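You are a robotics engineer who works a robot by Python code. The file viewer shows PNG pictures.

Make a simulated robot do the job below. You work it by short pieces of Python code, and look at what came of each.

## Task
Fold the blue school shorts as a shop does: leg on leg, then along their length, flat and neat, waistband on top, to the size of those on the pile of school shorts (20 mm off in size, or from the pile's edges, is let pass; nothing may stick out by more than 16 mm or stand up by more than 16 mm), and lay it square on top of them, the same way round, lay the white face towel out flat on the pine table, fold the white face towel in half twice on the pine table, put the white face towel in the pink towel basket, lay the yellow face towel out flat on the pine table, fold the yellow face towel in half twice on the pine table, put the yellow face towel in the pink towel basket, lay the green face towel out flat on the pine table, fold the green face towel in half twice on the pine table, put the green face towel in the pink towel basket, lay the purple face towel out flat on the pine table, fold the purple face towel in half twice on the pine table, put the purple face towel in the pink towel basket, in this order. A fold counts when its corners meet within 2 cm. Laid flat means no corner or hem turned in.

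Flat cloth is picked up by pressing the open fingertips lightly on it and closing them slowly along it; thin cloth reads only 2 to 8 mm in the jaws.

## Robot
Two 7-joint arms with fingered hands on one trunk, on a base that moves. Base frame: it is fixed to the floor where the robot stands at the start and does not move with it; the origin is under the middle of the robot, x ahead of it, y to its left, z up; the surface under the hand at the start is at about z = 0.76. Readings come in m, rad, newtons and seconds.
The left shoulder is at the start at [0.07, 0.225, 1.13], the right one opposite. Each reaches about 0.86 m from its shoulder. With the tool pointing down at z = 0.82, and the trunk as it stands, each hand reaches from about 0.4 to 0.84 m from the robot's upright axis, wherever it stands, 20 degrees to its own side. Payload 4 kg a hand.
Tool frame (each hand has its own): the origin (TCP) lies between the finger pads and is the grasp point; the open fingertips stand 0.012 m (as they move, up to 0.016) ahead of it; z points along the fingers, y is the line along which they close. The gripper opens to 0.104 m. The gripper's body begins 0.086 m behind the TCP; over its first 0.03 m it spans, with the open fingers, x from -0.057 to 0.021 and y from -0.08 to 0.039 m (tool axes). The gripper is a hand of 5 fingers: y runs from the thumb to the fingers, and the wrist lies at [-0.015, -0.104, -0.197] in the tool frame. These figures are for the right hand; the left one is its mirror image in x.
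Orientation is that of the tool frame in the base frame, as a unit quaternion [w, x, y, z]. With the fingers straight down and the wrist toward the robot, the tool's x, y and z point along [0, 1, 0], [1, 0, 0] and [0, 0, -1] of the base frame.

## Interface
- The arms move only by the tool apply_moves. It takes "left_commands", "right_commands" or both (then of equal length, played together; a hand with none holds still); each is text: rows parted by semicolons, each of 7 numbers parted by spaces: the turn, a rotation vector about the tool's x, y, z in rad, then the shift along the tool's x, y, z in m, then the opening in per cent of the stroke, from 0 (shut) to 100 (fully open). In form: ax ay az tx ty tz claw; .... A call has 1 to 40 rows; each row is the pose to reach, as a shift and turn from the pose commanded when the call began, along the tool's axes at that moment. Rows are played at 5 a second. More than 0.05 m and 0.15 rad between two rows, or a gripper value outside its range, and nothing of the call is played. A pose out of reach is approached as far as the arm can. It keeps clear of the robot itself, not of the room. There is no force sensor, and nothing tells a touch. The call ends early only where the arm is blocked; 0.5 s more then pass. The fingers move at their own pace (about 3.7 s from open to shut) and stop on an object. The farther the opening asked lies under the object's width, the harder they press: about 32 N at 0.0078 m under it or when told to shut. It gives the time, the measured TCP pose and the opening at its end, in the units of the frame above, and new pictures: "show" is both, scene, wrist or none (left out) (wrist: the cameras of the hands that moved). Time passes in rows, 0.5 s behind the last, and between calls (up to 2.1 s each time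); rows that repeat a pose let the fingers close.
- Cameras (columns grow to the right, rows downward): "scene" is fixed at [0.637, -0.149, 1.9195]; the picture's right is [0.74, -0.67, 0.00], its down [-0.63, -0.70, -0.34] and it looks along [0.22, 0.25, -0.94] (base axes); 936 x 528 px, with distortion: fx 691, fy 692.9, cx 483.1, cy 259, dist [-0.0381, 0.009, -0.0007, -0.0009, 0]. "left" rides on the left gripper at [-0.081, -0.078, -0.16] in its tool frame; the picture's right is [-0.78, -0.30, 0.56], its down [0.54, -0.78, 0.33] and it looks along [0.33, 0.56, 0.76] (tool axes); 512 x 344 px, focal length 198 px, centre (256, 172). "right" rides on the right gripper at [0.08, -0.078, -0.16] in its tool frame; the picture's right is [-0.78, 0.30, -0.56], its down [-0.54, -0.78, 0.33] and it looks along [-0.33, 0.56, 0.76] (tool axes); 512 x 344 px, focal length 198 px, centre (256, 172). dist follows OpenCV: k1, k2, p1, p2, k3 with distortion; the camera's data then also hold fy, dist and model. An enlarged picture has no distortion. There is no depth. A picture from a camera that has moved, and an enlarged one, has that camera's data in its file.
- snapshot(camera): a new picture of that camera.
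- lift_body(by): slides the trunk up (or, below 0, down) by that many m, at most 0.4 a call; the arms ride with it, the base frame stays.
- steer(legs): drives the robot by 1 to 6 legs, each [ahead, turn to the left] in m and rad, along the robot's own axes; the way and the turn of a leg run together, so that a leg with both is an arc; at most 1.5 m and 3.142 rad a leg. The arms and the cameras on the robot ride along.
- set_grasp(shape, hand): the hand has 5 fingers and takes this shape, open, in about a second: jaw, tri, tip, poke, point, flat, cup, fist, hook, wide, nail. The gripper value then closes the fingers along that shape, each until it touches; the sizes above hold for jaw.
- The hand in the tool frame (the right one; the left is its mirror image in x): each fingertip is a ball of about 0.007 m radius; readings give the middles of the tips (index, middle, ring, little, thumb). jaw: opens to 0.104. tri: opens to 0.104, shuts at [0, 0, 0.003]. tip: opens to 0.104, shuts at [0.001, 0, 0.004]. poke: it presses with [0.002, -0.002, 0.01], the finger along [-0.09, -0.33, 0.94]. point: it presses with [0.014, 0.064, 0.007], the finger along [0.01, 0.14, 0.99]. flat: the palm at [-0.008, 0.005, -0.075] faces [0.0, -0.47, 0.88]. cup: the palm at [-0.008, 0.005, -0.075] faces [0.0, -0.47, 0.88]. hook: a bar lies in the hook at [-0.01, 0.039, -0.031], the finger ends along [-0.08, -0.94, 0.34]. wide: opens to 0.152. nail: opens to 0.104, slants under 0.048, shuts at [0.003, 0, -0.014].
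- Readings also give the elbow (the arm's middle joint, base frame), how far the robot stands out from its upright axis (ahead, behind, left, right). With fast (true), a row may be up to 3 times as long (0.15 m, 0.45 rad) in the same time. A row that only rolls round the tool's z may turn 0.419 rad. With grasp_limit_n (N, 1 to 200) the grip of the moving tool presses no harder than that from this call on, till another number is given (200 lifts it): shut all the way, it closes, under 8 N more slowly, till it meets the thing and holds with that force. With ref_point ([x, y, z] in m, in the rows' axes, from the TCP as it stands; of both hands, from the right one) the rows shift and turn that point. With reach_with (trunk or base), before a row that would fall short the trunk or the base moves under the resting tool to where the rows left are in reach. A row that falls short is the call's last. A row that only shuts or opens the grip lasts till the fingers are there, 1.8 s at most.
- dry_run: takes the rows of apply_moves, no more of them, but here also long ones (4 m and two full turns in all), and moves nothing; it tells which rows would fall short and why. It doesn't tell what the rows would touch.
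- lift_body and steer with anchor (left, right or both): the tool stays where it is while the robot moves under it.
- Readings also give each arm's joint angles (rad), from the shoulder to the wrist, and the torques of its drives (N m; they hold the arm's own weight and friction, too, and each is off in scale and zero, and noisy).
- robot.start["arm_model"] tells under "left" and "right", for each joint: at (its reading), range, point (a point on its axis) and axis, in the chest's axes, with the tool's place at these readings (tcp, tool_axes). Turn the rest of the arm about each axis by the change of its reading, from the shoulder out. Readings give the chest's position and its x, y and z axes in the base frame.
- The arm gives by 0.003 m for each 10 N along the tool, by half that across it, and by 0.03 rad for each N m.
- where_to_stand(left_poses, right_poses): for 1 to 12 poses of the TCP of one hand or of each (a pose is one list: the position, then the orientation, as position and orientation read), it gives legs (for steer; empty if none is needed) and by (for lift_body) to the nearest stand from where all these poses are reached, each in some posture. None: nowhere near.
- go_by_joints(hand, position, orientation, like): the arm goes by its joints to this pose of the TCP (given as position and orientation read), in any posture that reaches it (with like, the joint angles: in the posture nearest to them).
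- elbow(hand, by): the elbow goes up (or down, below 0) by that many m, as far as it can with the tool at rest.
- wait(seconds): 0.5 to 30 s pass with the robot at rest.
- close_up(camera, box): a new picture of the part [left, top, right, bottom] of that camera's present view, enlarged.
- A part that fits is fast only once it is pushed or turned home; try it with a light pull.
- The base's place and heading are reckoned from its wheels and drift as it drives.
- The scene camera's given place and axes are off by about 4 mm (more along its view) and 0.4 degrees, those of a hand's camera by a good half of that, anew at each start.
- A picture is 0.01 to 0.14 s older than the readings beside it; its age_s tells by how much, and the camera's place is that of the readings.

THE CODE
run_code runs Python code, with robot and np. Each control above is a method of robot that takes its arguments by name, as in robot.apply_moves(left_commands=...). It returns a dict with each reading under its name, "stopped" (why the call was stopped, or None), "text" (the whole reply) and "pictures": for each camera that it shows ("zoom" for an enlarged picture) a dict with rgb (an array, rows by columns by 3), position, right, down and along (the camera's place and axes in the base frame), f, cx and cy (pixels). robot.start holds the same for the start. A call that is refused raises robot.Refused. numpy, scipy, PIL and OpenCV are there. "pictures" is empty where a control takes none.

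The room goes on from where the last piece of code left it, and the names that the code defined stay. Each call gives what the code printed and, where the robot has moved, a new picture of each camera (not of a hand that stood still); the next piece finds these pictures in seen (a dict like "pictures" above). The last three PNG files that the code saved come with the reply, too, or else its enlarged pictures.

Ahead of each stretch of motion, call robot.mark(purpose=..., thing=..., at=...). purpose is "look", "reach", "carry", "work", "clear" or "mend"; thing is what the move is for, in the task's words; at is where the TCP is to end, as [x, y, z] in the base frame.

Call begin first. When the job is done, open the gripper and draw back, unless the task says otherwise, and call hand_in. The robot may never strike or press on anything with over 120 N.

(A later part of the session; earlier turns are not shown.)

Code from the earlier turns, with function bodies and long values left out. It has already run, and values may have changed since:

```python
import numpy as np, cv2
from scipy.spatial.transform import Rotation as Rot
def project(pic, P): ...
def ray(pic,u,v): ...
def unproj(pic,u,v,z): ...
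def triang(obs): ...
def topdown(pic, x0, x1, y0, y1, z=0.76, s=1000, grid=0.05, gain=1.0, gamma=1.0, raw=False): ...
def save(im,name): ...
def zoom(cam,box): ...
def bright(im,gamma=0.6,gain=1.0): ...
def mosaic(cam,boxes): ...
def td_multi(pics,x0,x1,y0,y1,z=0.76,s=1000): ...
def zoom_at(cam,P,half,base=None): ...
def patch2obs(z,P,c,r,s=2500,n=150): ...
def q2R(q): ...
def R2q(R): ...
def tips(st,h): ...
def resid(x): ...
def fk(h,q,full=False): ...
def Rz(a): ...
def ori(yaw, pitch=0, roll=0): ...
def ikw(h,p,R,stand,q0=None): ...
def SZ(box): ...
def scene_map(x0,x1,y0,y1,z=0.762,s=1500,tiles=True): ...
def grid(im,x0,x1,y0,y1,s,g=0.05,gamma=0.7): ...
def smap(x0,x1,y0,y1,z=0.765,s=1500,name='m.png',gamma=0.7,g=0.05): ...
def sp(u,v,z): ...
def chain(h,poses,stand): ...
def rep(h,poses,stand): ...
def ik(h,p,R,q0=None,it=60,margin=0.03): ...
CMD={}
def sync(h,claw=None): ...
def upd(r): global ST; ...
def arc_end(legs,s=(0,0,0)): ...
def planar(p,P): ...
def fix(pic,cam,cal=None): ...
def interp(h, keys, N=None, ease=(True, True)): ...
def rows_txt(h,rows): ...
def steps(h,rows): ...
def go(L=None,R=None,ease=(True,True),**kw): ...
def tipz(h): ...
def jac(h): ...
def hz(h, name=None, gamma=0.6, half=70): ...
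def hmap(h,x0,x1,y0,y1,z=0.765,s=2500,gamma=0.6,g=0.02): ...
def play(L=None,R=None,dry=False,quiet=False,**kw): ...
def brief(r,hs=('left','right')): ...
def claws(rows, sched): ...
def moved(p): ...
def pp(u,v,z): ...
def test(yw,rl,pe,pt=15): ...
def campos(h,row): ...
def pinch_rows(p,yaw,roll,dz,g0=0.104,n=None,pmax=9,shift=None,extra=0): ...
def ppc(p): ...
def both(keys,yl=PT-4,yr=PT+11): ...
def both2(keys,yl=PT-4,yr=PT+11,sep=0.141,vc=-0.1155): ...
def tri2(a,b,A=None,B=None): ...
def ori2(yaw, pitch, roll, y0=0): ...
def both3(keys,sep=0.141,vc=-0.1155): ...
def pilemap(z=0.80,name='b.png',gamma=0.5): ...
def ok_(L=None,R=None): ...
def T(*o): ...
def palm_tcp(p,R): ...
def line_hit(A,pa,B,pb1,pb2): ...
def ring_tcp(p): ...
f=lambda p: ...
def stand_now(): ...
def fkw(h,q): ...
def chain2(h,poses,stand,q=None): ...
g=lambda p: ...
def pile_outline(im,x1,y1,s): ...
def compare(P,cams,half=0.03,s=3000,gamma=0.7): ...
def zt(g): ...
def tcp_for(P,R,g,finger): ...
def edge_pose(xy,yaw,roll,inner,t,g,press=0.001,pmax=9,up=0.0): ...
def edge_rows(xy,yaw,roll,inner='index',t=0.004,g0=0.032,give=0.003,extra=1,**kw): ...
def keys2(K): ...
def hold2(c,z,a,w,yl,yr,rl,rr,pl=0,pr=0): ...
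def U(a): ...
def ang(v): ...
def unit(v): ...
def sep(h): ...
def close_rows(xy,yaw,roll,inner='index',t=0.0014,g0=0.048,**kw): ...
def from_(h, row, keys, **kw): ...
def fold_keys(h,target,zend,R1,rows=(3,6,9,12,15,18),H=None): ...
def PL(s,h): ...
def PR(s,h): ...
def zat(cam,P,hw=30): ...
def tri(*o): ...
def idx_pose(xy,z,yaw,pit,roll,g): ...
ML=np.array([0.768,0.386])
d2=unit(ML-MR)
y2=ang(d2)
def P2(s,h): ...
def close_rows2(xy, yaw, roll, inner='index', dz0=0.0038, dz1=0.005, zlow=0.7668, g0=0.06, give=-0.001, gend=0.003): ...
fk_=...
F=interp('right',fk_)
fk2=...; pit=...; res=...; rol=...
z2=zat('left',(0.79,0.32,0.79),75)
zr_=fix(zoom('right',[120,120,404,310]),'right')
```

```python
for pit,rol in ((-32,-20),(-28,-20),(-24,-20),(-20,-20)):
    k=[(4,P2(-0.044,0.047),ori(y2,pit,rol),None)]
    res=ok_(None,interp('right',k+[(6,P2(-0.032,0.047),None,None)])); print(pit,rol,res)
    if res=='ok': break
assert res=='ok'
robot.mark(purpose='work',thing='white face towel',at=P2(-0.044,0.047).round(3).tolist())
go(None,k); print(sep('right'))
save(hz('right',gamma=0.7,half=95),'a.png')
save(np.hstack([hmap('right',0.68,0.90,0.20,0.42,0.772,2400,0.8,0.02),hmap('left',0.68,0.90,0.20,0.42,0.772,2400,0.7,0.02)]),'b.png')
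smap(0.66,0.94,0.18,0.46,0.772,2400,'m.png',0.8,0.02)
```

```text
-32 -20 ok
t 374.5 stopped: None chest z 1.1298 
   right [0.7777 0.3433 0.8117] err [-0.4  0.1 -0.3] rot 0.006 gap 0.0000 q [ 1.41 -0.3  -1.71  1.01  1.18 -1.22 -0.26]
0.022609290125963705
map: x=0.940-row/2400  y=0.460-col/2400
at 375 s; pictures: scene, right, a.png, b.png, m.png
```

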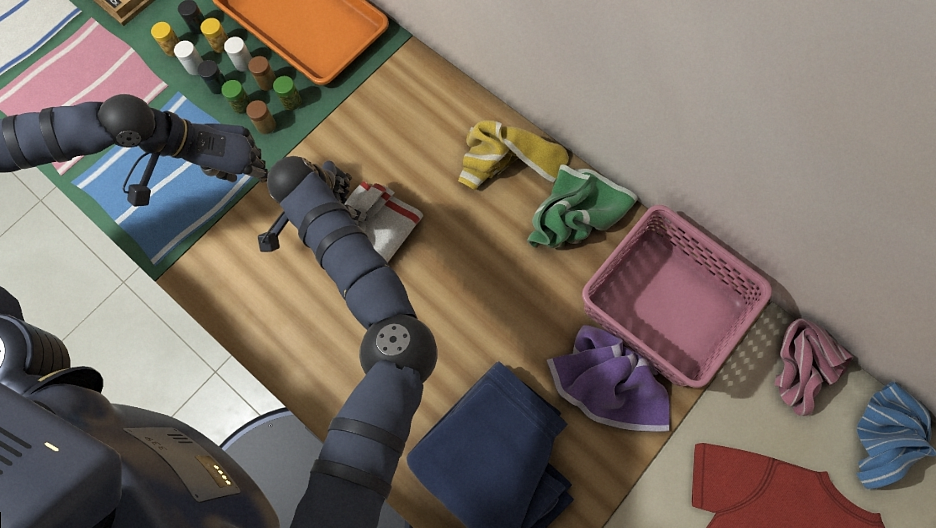

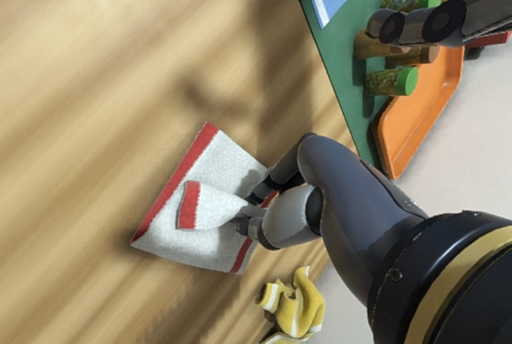

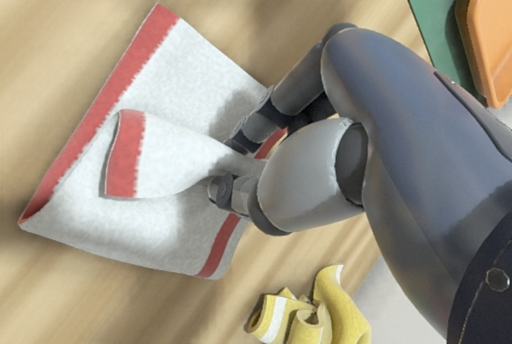

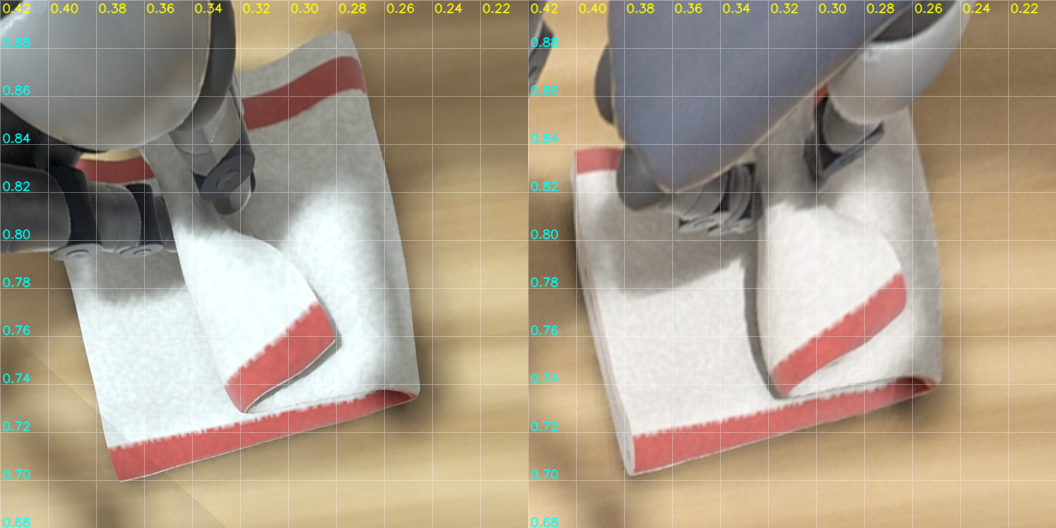

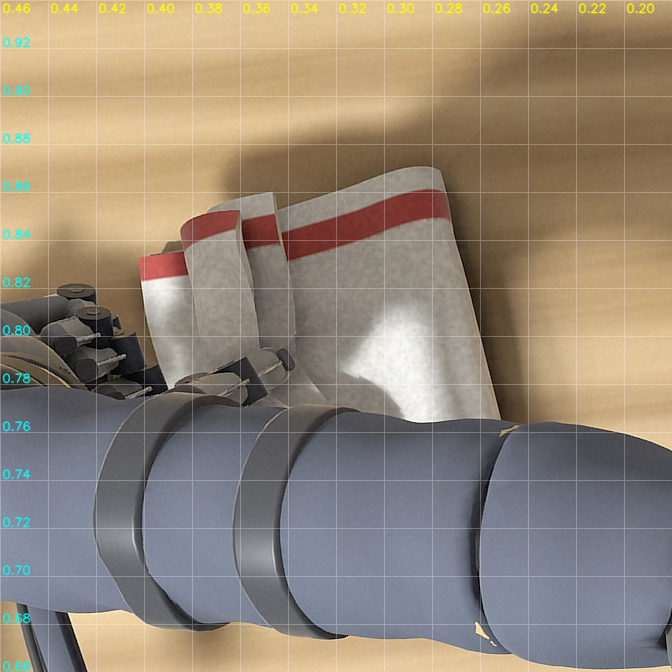

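```python
robot.mark(purpose='clear',thing='white face towel',at=P2(-0.04,0.09).round(3).tolist())
k=[(2,P2(-0.037,0.047),None,None),(4,P2(-0.033,0.052),ori(y2,-29,-20),None),(9,P2(-0.045,0.09),ori(y2,-12,-16),None)]
play(None,claws(interp('right',k),{2:45}))
save(hz('right',gamma=0.7,half=95),'a.png')
save(np.hstack([hmap('right',0.68,0.90,0.20,0.42,0.775,2400,0.8,0.02),hmap('left',0.68,0.90,0.20,0.42,0.775,2400,0.7,0.02)]),'b.png')
```

```text
t 376.8 stopped: None chest z 1.1301 
   right [0.7789 0.3424 0.8552] err [0.6 0.2 0.2] rot 0.003 gap 0.0467 q [ 1.35 -0.06 -1.48  1.25  1.23 -1.1  -0.39]
at 377 s; pictures: scene, right, a.png, b.png
```

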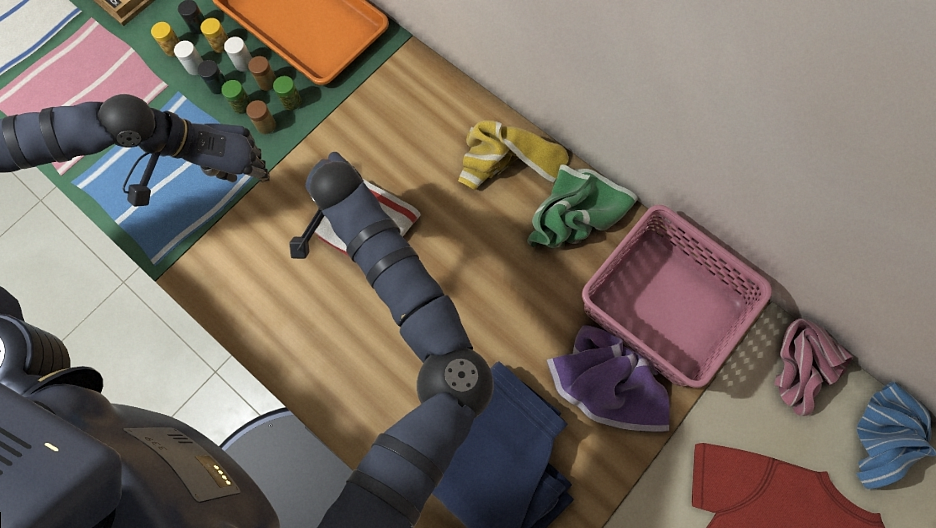

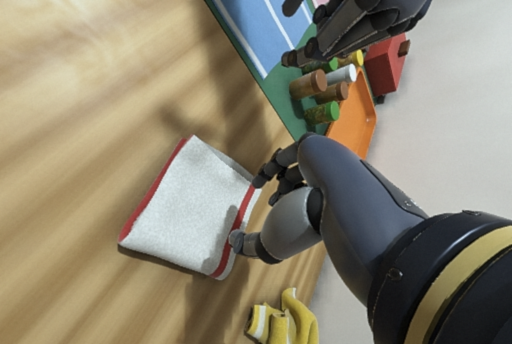

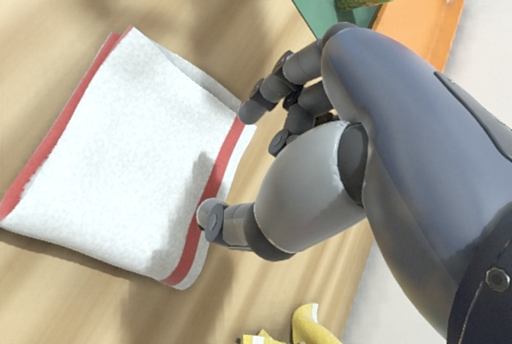

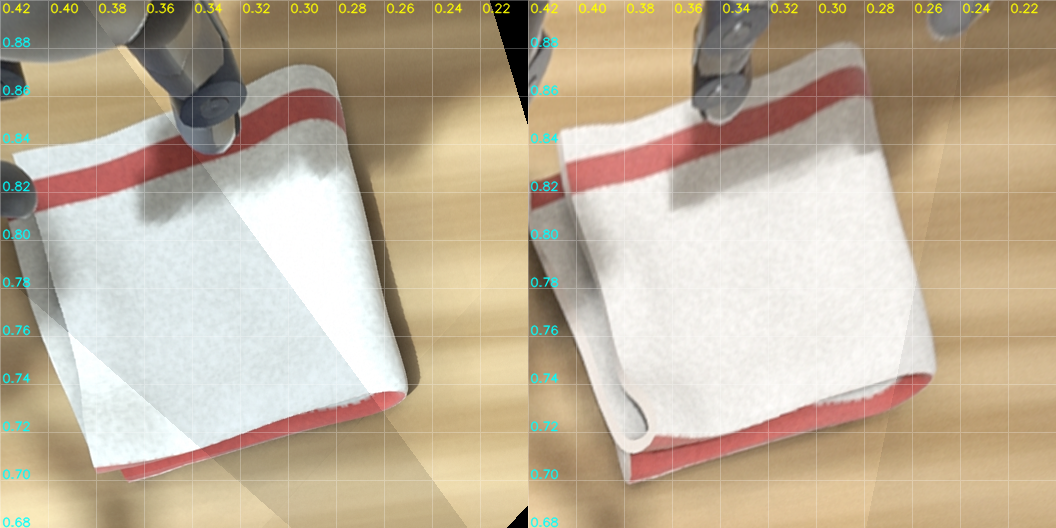

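```python
robot.mark(purpose='clear',thing='white face towel',at=[0.81,0.235,0.845])
play(None,interp('right',[(7,(0.81,0.235,0.845),ori(y2,0,-10),None)]))
smap(0.68,0.90,0.22,0.46,0.775,3400,'m.png',0.8,0.02)
z4=zat('left',(0.82,0.40,0.775),40); z5=zat('scene',(0.80,0.40,0.775),55); z6=zat('left',(0.715,0.375,0.775),40)
save(np.hstack([bright(z4['rgb'],0.7),bright(z6['rgb'],0.7)]),'a.png'); save(z5['rgb'],'b.png')
```

```text
t 378.7 stopped: None chest z 1.1294 
   right [0.8099 0.2348 0.845 ] err [-0.1 -0.2  0. ] rot 0.003 gap 0.0467 q [ 1.23  0.32 -1.34  1.44  1.48 -1.02 -0.69]
map: x=0.900-row/3400  y=0.460-col/3400
at 379 s; pictures: scene, right, m.png, a.png, b.png
```

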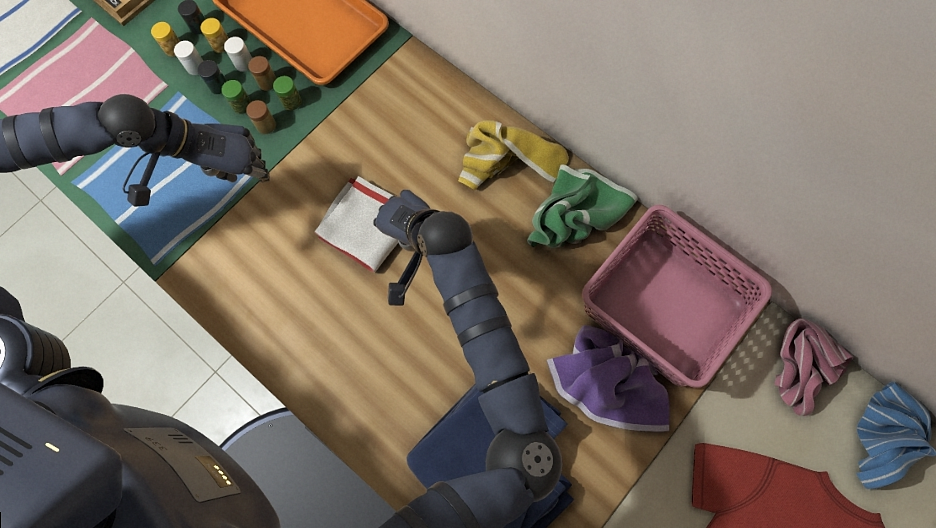

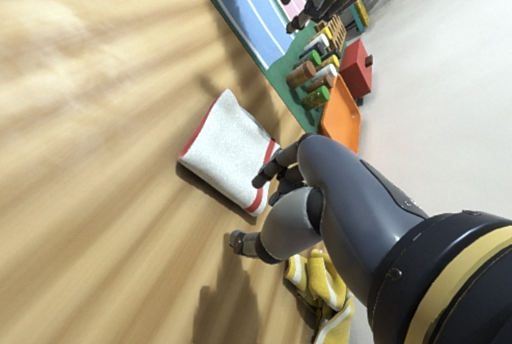

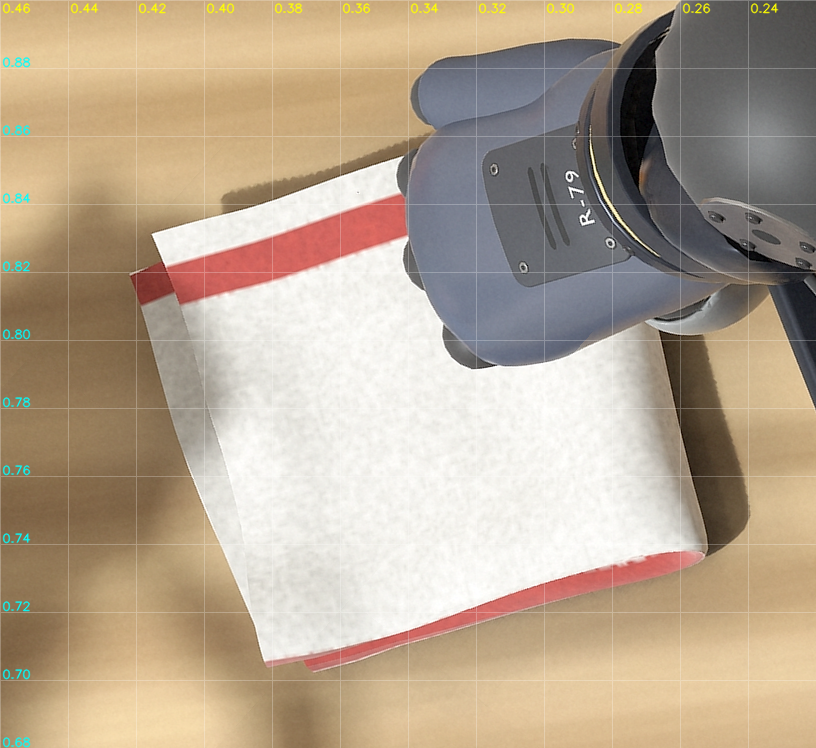

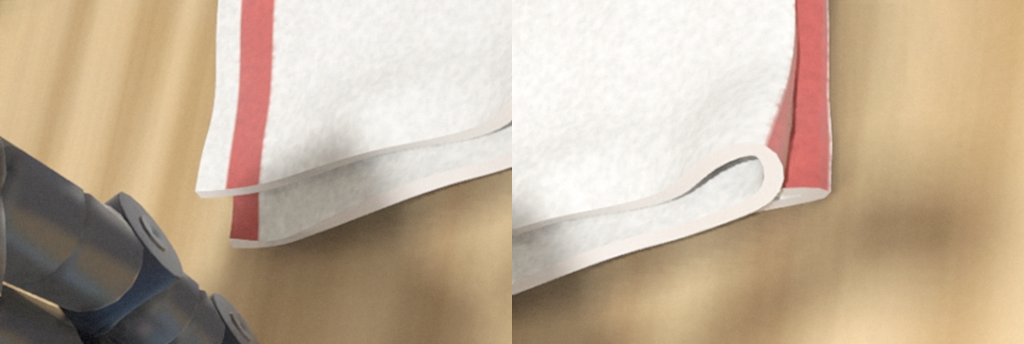

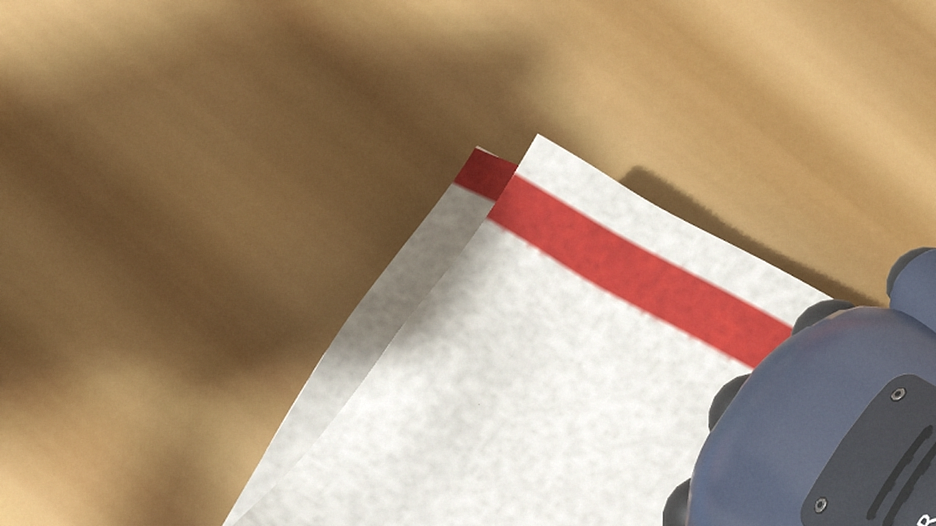

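```python
print('A',tri((z5,476,148),(z4,231,240)))
print('D',tri((z5,538,134),(z4,196,191)))
print('A stripe',tri((z5,455,183),(z4,259,240)))
print('D stripe',tri((z5,487,218),(z4,259,184)))
z7=zat('left',(0.77,0.39,0.775),62); save(bright(z7['rgb'],0.7),'a.png')
# heights along the two edges by intersecting left-camera rays with the scene-camera outline
def edge3d(pa,ptsa,pb,curve):
    out=[]; cv=np.array(curve,float); cv=np.concatenate([np.linspace(cv[i],cv[i+1],30) for i in range(len(cv)-1)])
    for (u_,v_) in ptsa:
        best=None
        for z in np.arange(0.758,0.84,0.0005):
            P=unproj(pa,u_,v_,z); q=project(pb,np.array([P]))[0]; dd=np.min(np.linalg.norm(cv-q,axis=1))
            if best is None or dd<best[0]: best=(dd,P)
        out.append(best[1])
    return np.array(out).round(4)
print(edge3d(z4,[(300,232),(350,215),(420,188),(480,168)],z5,[(476,148),(415,232),(360,302),(300,400),(225,525)]))
print(edge3d(z4,[(300,172),(350,160),(420,143),(480,130)],z5,[(538,134),(487,218),(420,305),(350,395),(290,470),(225,525)]))
```

```text
A (array([0.8188, 0.4203, 0.7783]), np.float64(0.0005414531302511603))
D (array([0.8293, 0.4092, 0.7876]), np.float64(0.0005396760940607887))
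A stripe (array([0.8107, 0.4184, 0.7751]), np.float64(0.0005926685360277406))
D stripe (array([0.8096, 0.4036, 0.7824]), np.float64(0.0007042048610033656))
[[0.7968 0.4146 0.7745]
 [0.7779 0.4085 0.777 ]
 [0.7557 0.3995 0.7785]
 [0.7392 0.3927 0.778 ]]
[[0.7961 0.3992 0.782 ]
 [0.779  0.3946 0.782 ]
 [0.7565 0.3887 0.7825]
 [0.7386 0.3845 0.783 ]]
at 379 s; pictures: a.png
```

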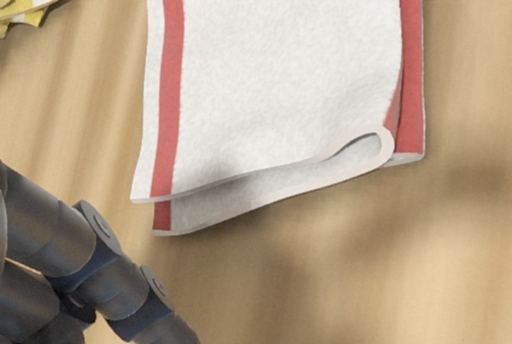

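```python
def th_pose(P,yaw,pit,roll,g): R=ori(yaw,pit,roll); return tcp_for(P,R,g,'thumb'),R
yw=-66; dd=U(yw); E=np.array([0.784,0.411]); g_=0.026
def TP(d,z,g=g_,pit=30): return th_pose(np.r_[E+d*dd,z],yw,pit,5,g)
kl=[(6,*TP(-0.026,0.80),None),(9,*TP(-0.016,0.7708),None),(12,*TP(0.008,0.7704),None),(14,*TP(0.017,0.780),None),(16,*TP(0.027,0.784),None)]
L=claws(interp('left',kl),{0:25})
R=interp('right',[(8,(0.815,0.12,0.865),ori(y2,0,-8),None)])
print(ok_(L,R),steps('left',L))
wr=L[-1][0]+L[-1][1]@np.array([0.015,-0.104,-0.197]); print('wrist',wr,'cam',campos('left',L[9]))
robot.mark(purpose='mend',thing='white face towel',at=L[-1][0].round(3).tolist())
play(L,R); tipz('left')
save(hz('left',gamma=0.7,half=60),'a.png')
z5=zat('scene',(0.79,0.38,0.775),60); save(z5['rgb'],'b.png')
```

```text
ok (np.float64(0.0325240772884651), 0.16176983485590063)
wrist [0.7282 0.5446 0.9172] cam [0.6445 0.5017 0.8765]
Traceback (most recent call last):
  File "code161", line 10, in <module>
    play(L,R); tipz('left')
    ~~~~^^^^^
  File "code29", line 12, in play
    else: assert a<0.0499*lim and b<0.1499*lim,(h,a,b)
                 ^^^^^^^^^^^^^^^^^^^^^^^^^^^^^
AssertionError: ('left', np.float64(0.0325240772884651), 0.16176983485590063)
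at 379 s; pictures: scene
```

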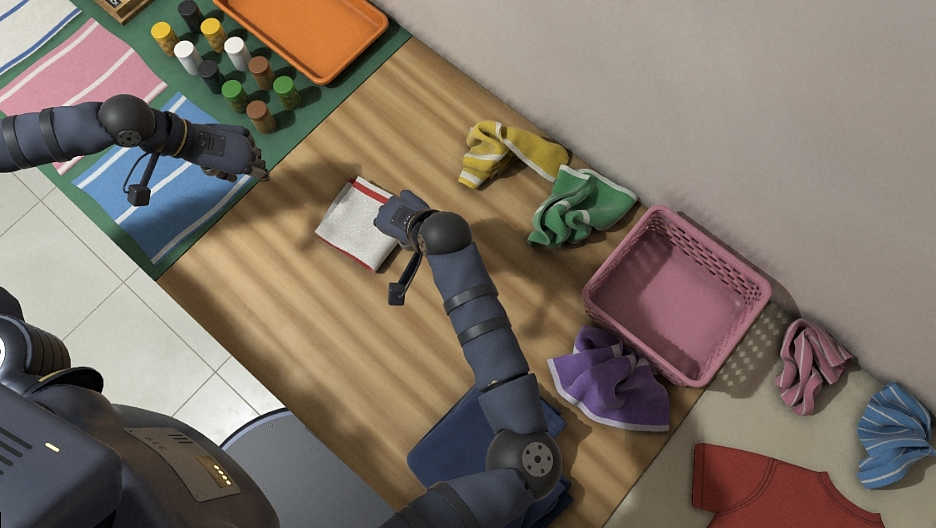

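```python
kl=[(k[0]+1,)+k[1:] for k in kl]
L=claws(interp('left',kl),{0:25})
play(L,R); tipz('left')
save(hz('left',gamma=0.7,half=60),'a.png')
z5=zat('scene',(0.79,0.38,0.775),60); save(z5['rgb'],'b.png')
z6=zat('right',(0.79,0.38,0.775),45); save(bright(z6['rgb'],0.8),'c.png')
```

```text
t 382.4 stopped: None chest z 1.1297 
   left [0.8004 0.3706 0.7971] err [-0.3  0.1 -0.7] rot 0.004 gap 0.0256 q [ 0.87  0.94 -1.18  1.39  2.47 -0.83 -1.64]
   right [0.8151 0.1198 0.8648] err [ 0.1 -0.2 -0.2] rot 0.005 gap 0.0467 q [ 1.21  0.62 -1.27  1.63  1.62 -1.1  -0.8 ]
   left tips [[0.8087, 0.3524, 0.8031], [0.794, 0.3965, 0.8365], [0.8058, 0.4095, 0.843], [0.7943, 0.3857, 0.7837]]
at 382 s; pictures: scene, right, left, a.png, b.png, c.png
```

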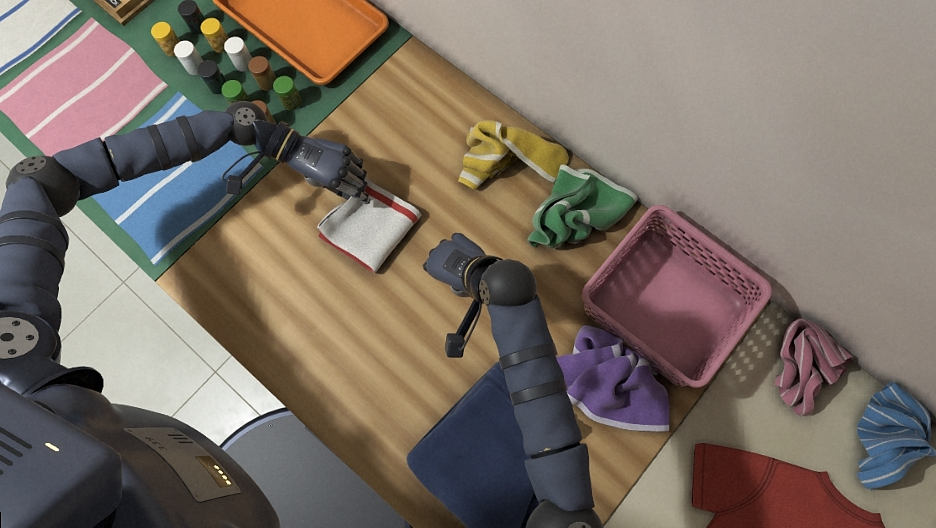

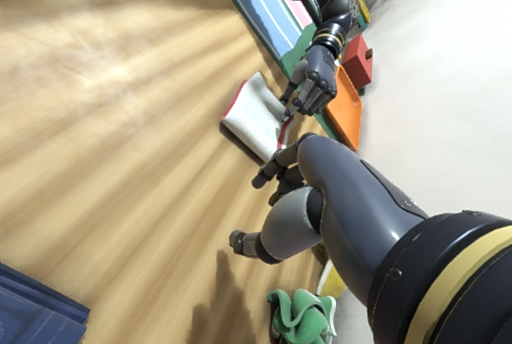

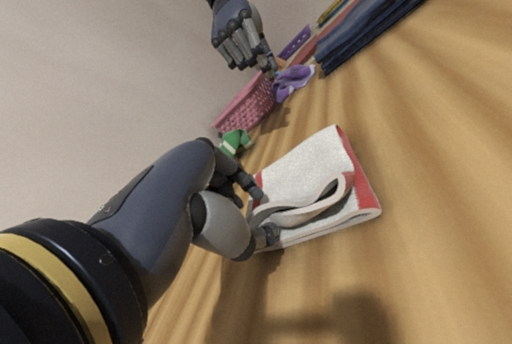

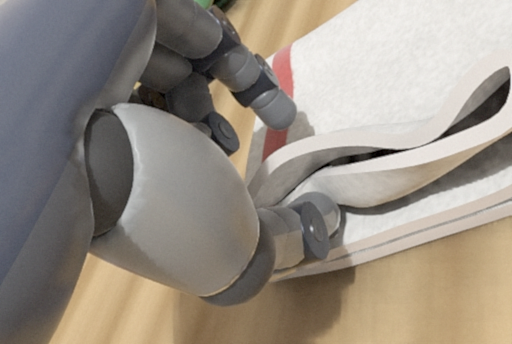

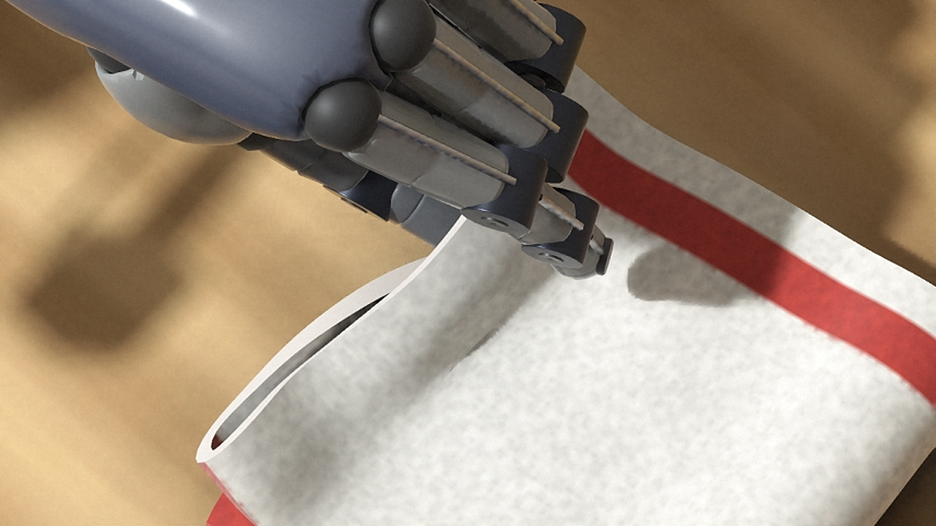

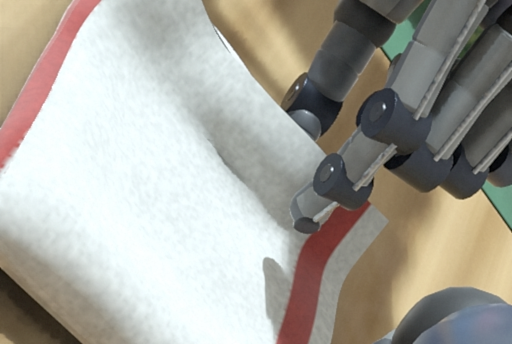

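```python
L=[(*TP(0.027+0.004*min(1,i/4),0.785,max(0.003,g_-0.029*(0.2*i+0.05))),0) for i in range(1,7)]
play(L); print(sep('left'))
pL=CMD['left'][0].copy(); 
side=(pL[:2]-ML)@np.array([d2[1],-d2[0]]); print('s',(pL[:2]-ML)@d2,'side',side,'h',pL[2]-0.765)
save(hz('left',gamma=0.7,half=50),'a.png')
```

```text
t 384.0 stopped: None chest z 1.1297 
   left [0.7984 0.3762 0.7934] err [-0.1 -0.3 -0.4] rot 0.004 gap 0.0000 q [ 0.86  0.94 -1.17  1.38  2.48 -0.84 -1.66]
0.017692088627406316
s -0.01629681955039118 side 0.02753073875136979 h 0.028768357820218582
at 384 s; pictures: scene, left, a.png
```

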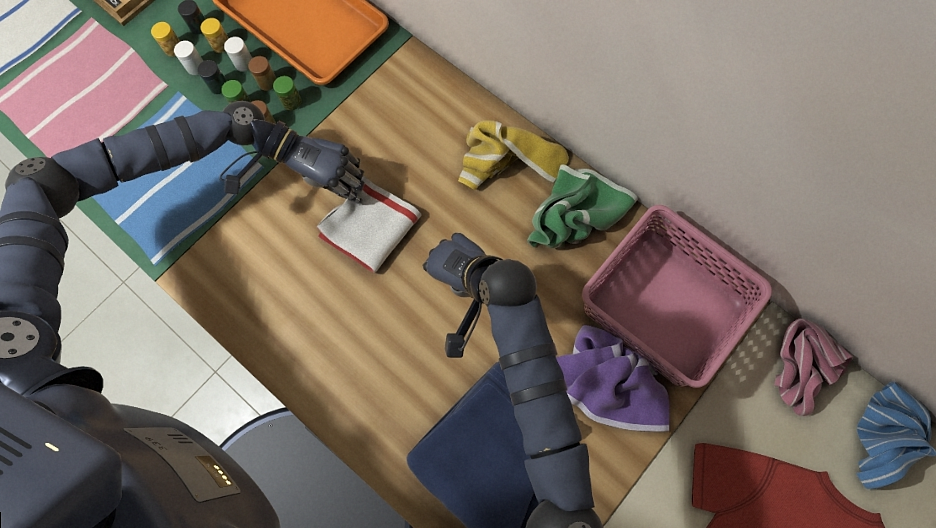

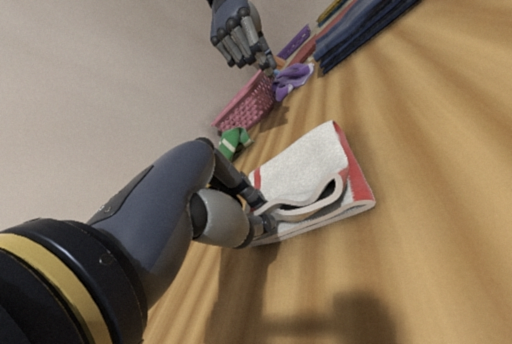

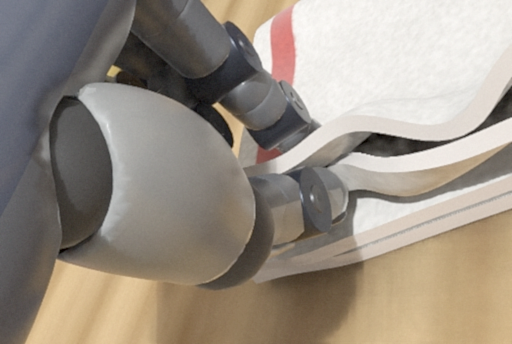

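```python
u2=np.array([d2[1],-d2[0]])
def P3(s,h,sd=side): return np.r_[ML+s*d2+sd*u2,0.765+h]
kl=[(3,P3(-0.048,0.075),ori(-68,22,5),None),(6,P3(-0.098,0.108),ori(-70,8,5),None),(8,P3(-0.128,0.104),ori(-70,0,5),None),(11,P3(-0.09,0.072),ori(-69,12,5),None),(14,P3(-0.05,0.042),ori(-67,26,5),None),(16,P3(-0.033,0.030),ori(-66,30,5),None)]
robot.mark(purpose='mend',thing='white face towel',at=P3(-0.033,0.03).round(3).tolist())
go(kl); print(sep('left'))
save(hz('left',gamma=0.7,half=80),'a.png')
smap(0.68,0.90,0.22,0.46,0.775,3400,'m.png',0.8,0.02)
```

```text
t 387.6 stopped: None chest z 1.1293 
   left [0.8019 0.3603 0.7948] err [-0.5  0.1 -0.2] rot 0.003 gap 0.0000 q [ 0.85  0.92 -1.15  1.4   2.43 -0.81 -1.62]
0.015842348310777667
map: x=0.900-row/3400  y=0.460-col/3400
at 388 s; pictures: scene, left, a.png, m.png
```

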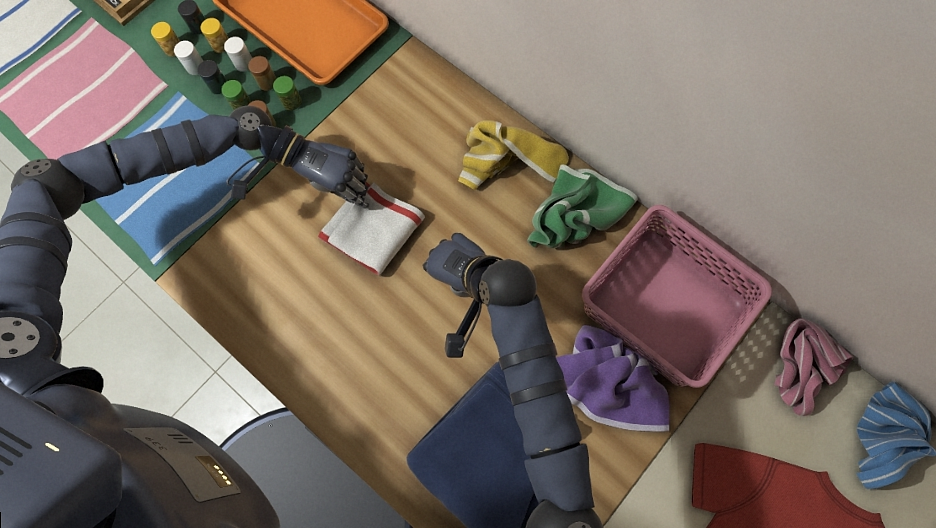

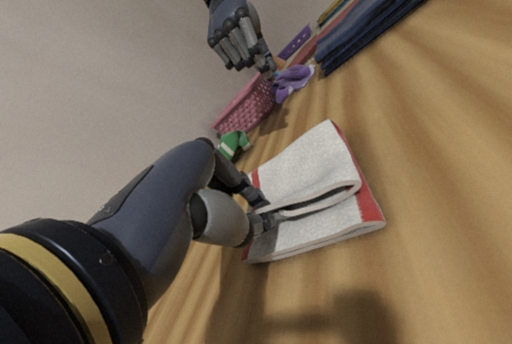

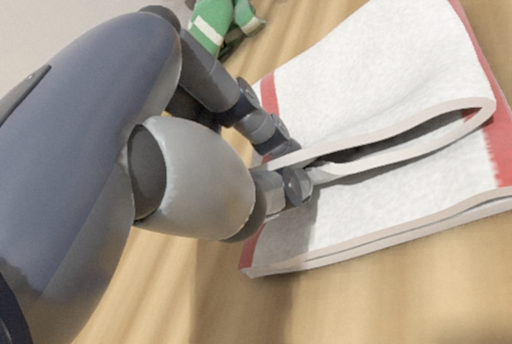

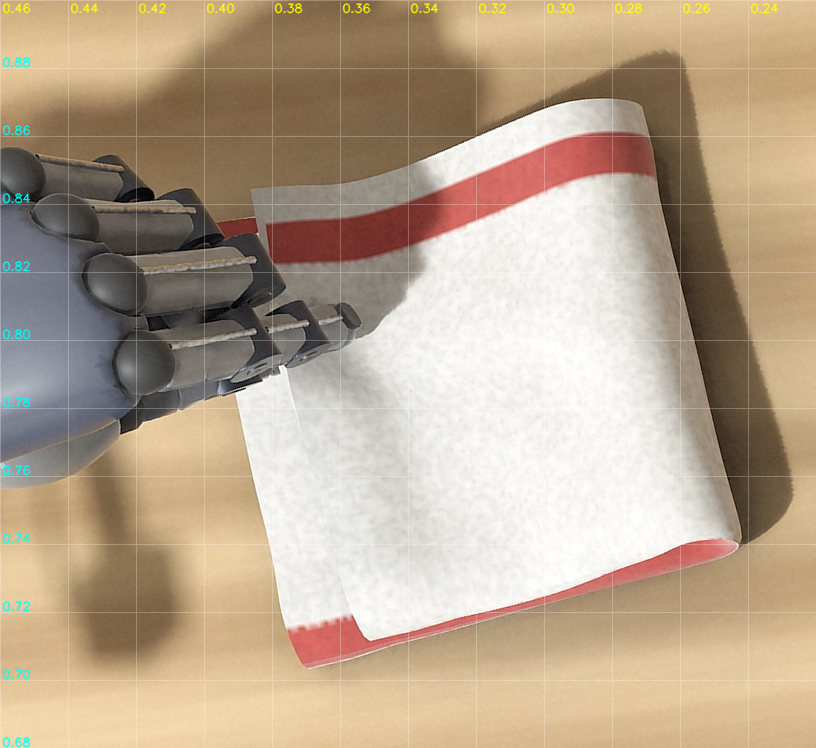

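```python
robot.mark(purpose='clear',thing='white face towel',at=[0.74,0.46,0.86])
kl=[(3,P3(-0.026,0.026,side-0.001),ori(-71,32,5),None),(4,P3(-0.0265,0.027,side-0.001),None,None),(7,P3(-0.030,0.031,side-0.001),None,None),(11,P3(0.015,0.036,side-0.003),ori(-70,28,5),None),(17,(0.735,0.46,0.865),ori(-55,8,6),None)]
play(claws(interp('left',kl),{3:25}))
smap(0.68,0.90,0.22,0.46,0.775,3400,'m.png',0.8,0.02)
z4=zat('left',(0.82,0.40,0.775),40); z5=zat('scene',(0.80,0.40,0.775),55); z6=zat('left',(0.715,0.375,0.775),40)
save(np.hstack([bright(z4['rgb'],0.7),bright(z6['rgb'],0.7)]),'a.png'); save(z5['rgb'],'b.png')
```

```text
t 391.3 stopped: None chest z 1.1286 
   left [0.7348 0.4598 0.8645] err [-0.2 -0.2 -0.5] rot 0.003 gap 0.0298 q [ 1.15  1.3  -1.32  1.8   1.95 -0.78 -0.92]
map: x=0.900-row/3400  y=0.460-col/3400
at 391 s; pictures: scene, left, m.png, a.png, b.png
```

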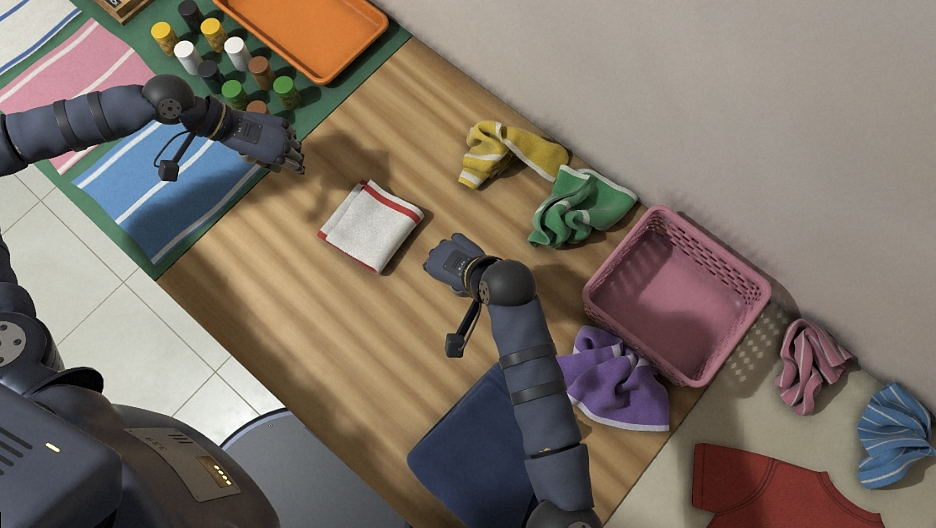

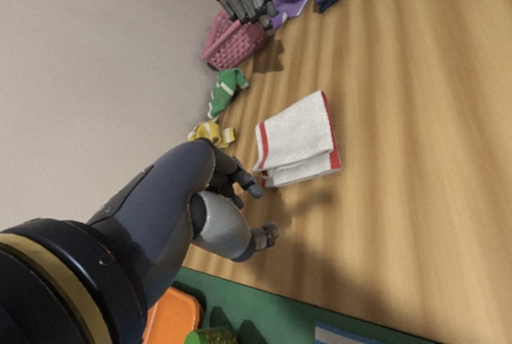

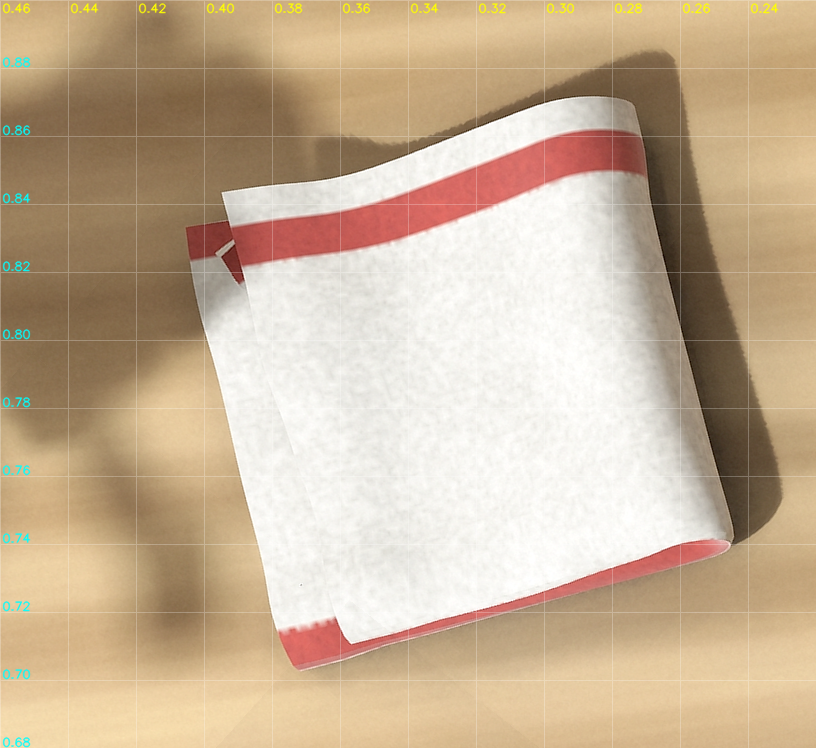

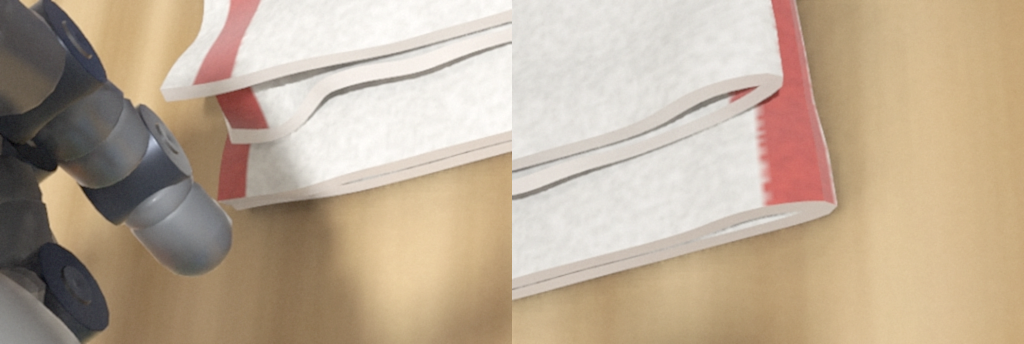

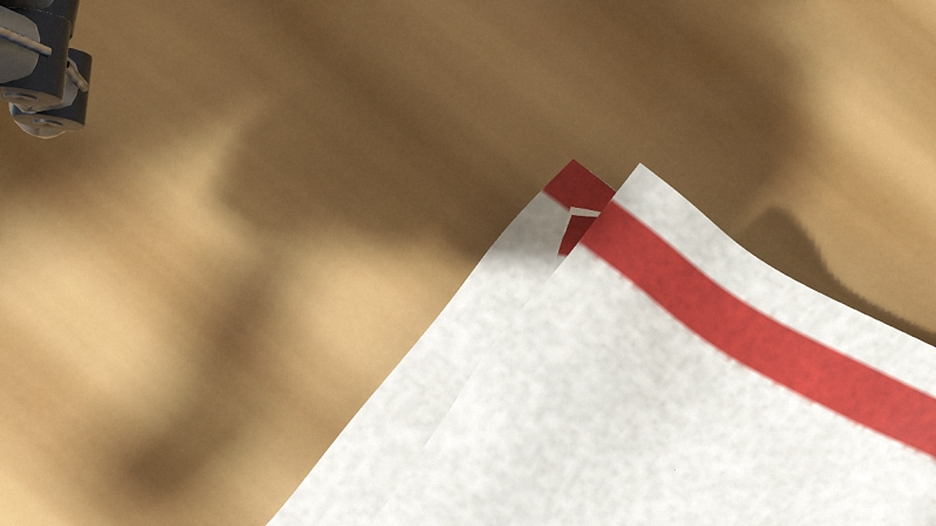

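```python
Dt=tri((z5,640,163),(z4,161,91))[0]; At=tri((z5,571,208),(z4,229,130))[0]; Bt=tri((z5,573,159),(z4,217,199))[0]
print('D',Dt.round(4),'A',At.round(4),'B',Bt.round(4),np.linalg.norm(Dt-Bt),np.linalg.norm(At-Bt))
z7=zat('scene',(0.715,0.365,0.775),40); save(z7['rgb'],'a.png')
print(edge3d(z4,[(250,78),(330,58),(420,38),(500,16)],z5,[(640,163),(580,243),(490,350),(420,455),(370,525)]))
```

```text
D [0.8396 0.3842 0.7977] A [0.8238 0.3913 0.7858] B [0.8336 0.406  0.7744] 0.03246523760587963 0.02099785651164253
[[0.816  0.3797 0.791 ]
 [0.7923 0.3756 0.7895]
 [0.7707 0.3702 0.7845]
 [0.7517 0.3655 0.782 ]]
at 391 s; pictures: a.png
```

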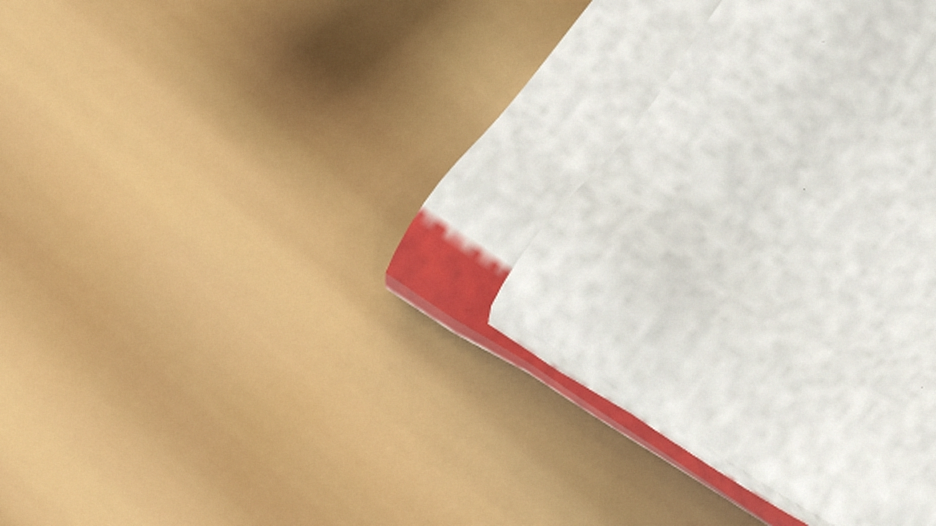

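```python
g_=0.066; Rf=ori(10,0.3,4); c0=np.array([0.779,0.356])
def mid_pose(xy,z,R,g): return np.r_[xy,z]-R@np.array([0,0,zt(g)]),R
kl=[(9,*mid_pose(c0,0.815,ori(6,0,4),g_),None),(12,*mid_pose(c0,0.7775,Rf,g_),None),(13,*mid_pose(c0+0.001*d2,0.7765,Rf,g_),None),(17,*mid_pose(c0+0.015*d2,0.7765,Rf,g_),None),(18,None,None,None),(21,*mid_pose(c0+0.016*d2,0.81,Rf,g_),None),(27,(0.725,0.45,0.865),ori(-30,0,6),None)]
robot.mark(purpose='work',thing='white face towel',at=np.r_[c0+0.015*d2,0.779].round(3).tolist())
play(claws(interp('left',kl),{0:63}))
smap(0.68,0.90,0.22,0.46,0.778,3400,'m.png',0.8,0.02)
z4=zat('left',(0.82,0.40,0.775),40); z5=zat('scene',(0.80,0.40,0.775),55); z6=zat('left',(0.715,0.375,0.775),40)
save(np.hstack([bright(z4['rgb'],0.7),bright(z6['rgb'],0.7)]),'a.png'); save(z5['rgb'],'b.png')
```

```text
Traceback (most recent call last):
  File "code167", line 5, in <module>
    play(claws(interp('left',kl),{0:63}))
    ~~~~^^^^^^^^^^^^^^^^^^^^^^^^^^^^^^^^^
  File "code29", line 12, in play
    else: assert a<0.0499*lim and b<0.1499*lim,(h,a,b)
                 ^^^^^^^^^^^^^^^^^^^^^^^^^^^^^
AssertionError: ('left', np.float64(0.025045559596305896), 0.17163417006951243)
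at 391 s; pictures: none, as the robot has not moved
```

```python
_play0=play
def retime(rows,lim=(0.047,0.143)):
    n=max(len(v) for v in rows.values())
    full={h:[tuple(CMD[h])]+list(v)+[v[-1]]*(n-len(v)) for h,v in rows.items()}
    m=np.ones(n)
    for h,v in full.items():
        for i in range(n):
            m[i]=max(m[i],np.linalg.norm(v[i+1][0]-v[i][0])/lim[0],Rot.from_matrix(v[i][1].T@v[i+1][1]).magnitude()/lim[1])
    if m.max()<=1.04: return rows
    idx=np.where(m>1)[0]; extra=np.ceil(m.sum()-1e-9)-m.sum(); m[idx]+=extra/len(idx)
    t=np.r_[0,np.cumsum(m)]; N=int(round(t[-1])); out={}
    for h,v in full.items():
        o=[]
        for k in range(1,N+1):
            x=np.interp(k,t,np.arange(n+1)); i=min(int(np.floor(x+1e-6)),n-1); f=min(1,x-i); a,b=v[i],v[i+1]
            o.append((a[0]+(b[0]-a[0])*f,a[1]@Rot.from_rotvec(Rot.from_matrix(a[1].T@b[1]).as_rotvec()*f).as_matrix(),(b if f>0.5 else a)[2]))
        out[h]=o
    return out
def play(L=None,R=None,**kw):
    rows={h:v for h,v in (('left',L),('right',R)) if v is not None}
    if not kw.get('fast'): rows=retime(rows)
    return _play0(rows.get('left'),rows.get('right'),**kw)
play(claws(interp('left',kl),{0:63}))
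smap(0.68,0.90,0.22,0.46,0.778,3400,'m.png',0.8,0.02)
z4=zat('left',(0.82,0.40,0.775),40); z5=zat('scene',(0.80,0.40,0.775),55); z6=zat('left',(0.715,0.375,0.775),40)
save(np.hstack([bright(z4['rgb'],0.7),bright(z6['rgb'],0.7)]),'a.png'); save(z5['rgb'],'b.png')
```

```text
t 397.2 stopped: None chest z 1.1293 
   left [0.7251 0.4499 0.8655] err [ 0.1 -0.1  0.5] rot 0.005 gap 0.0680 q [ 1.21  1.3  -1.37  2.04  1.25 -0.83  0.09]
map: x=0.900-row/3400  y=0.460-col/3400
at 397 s; pictures: scene, left, m.png, a.png, b.png
```

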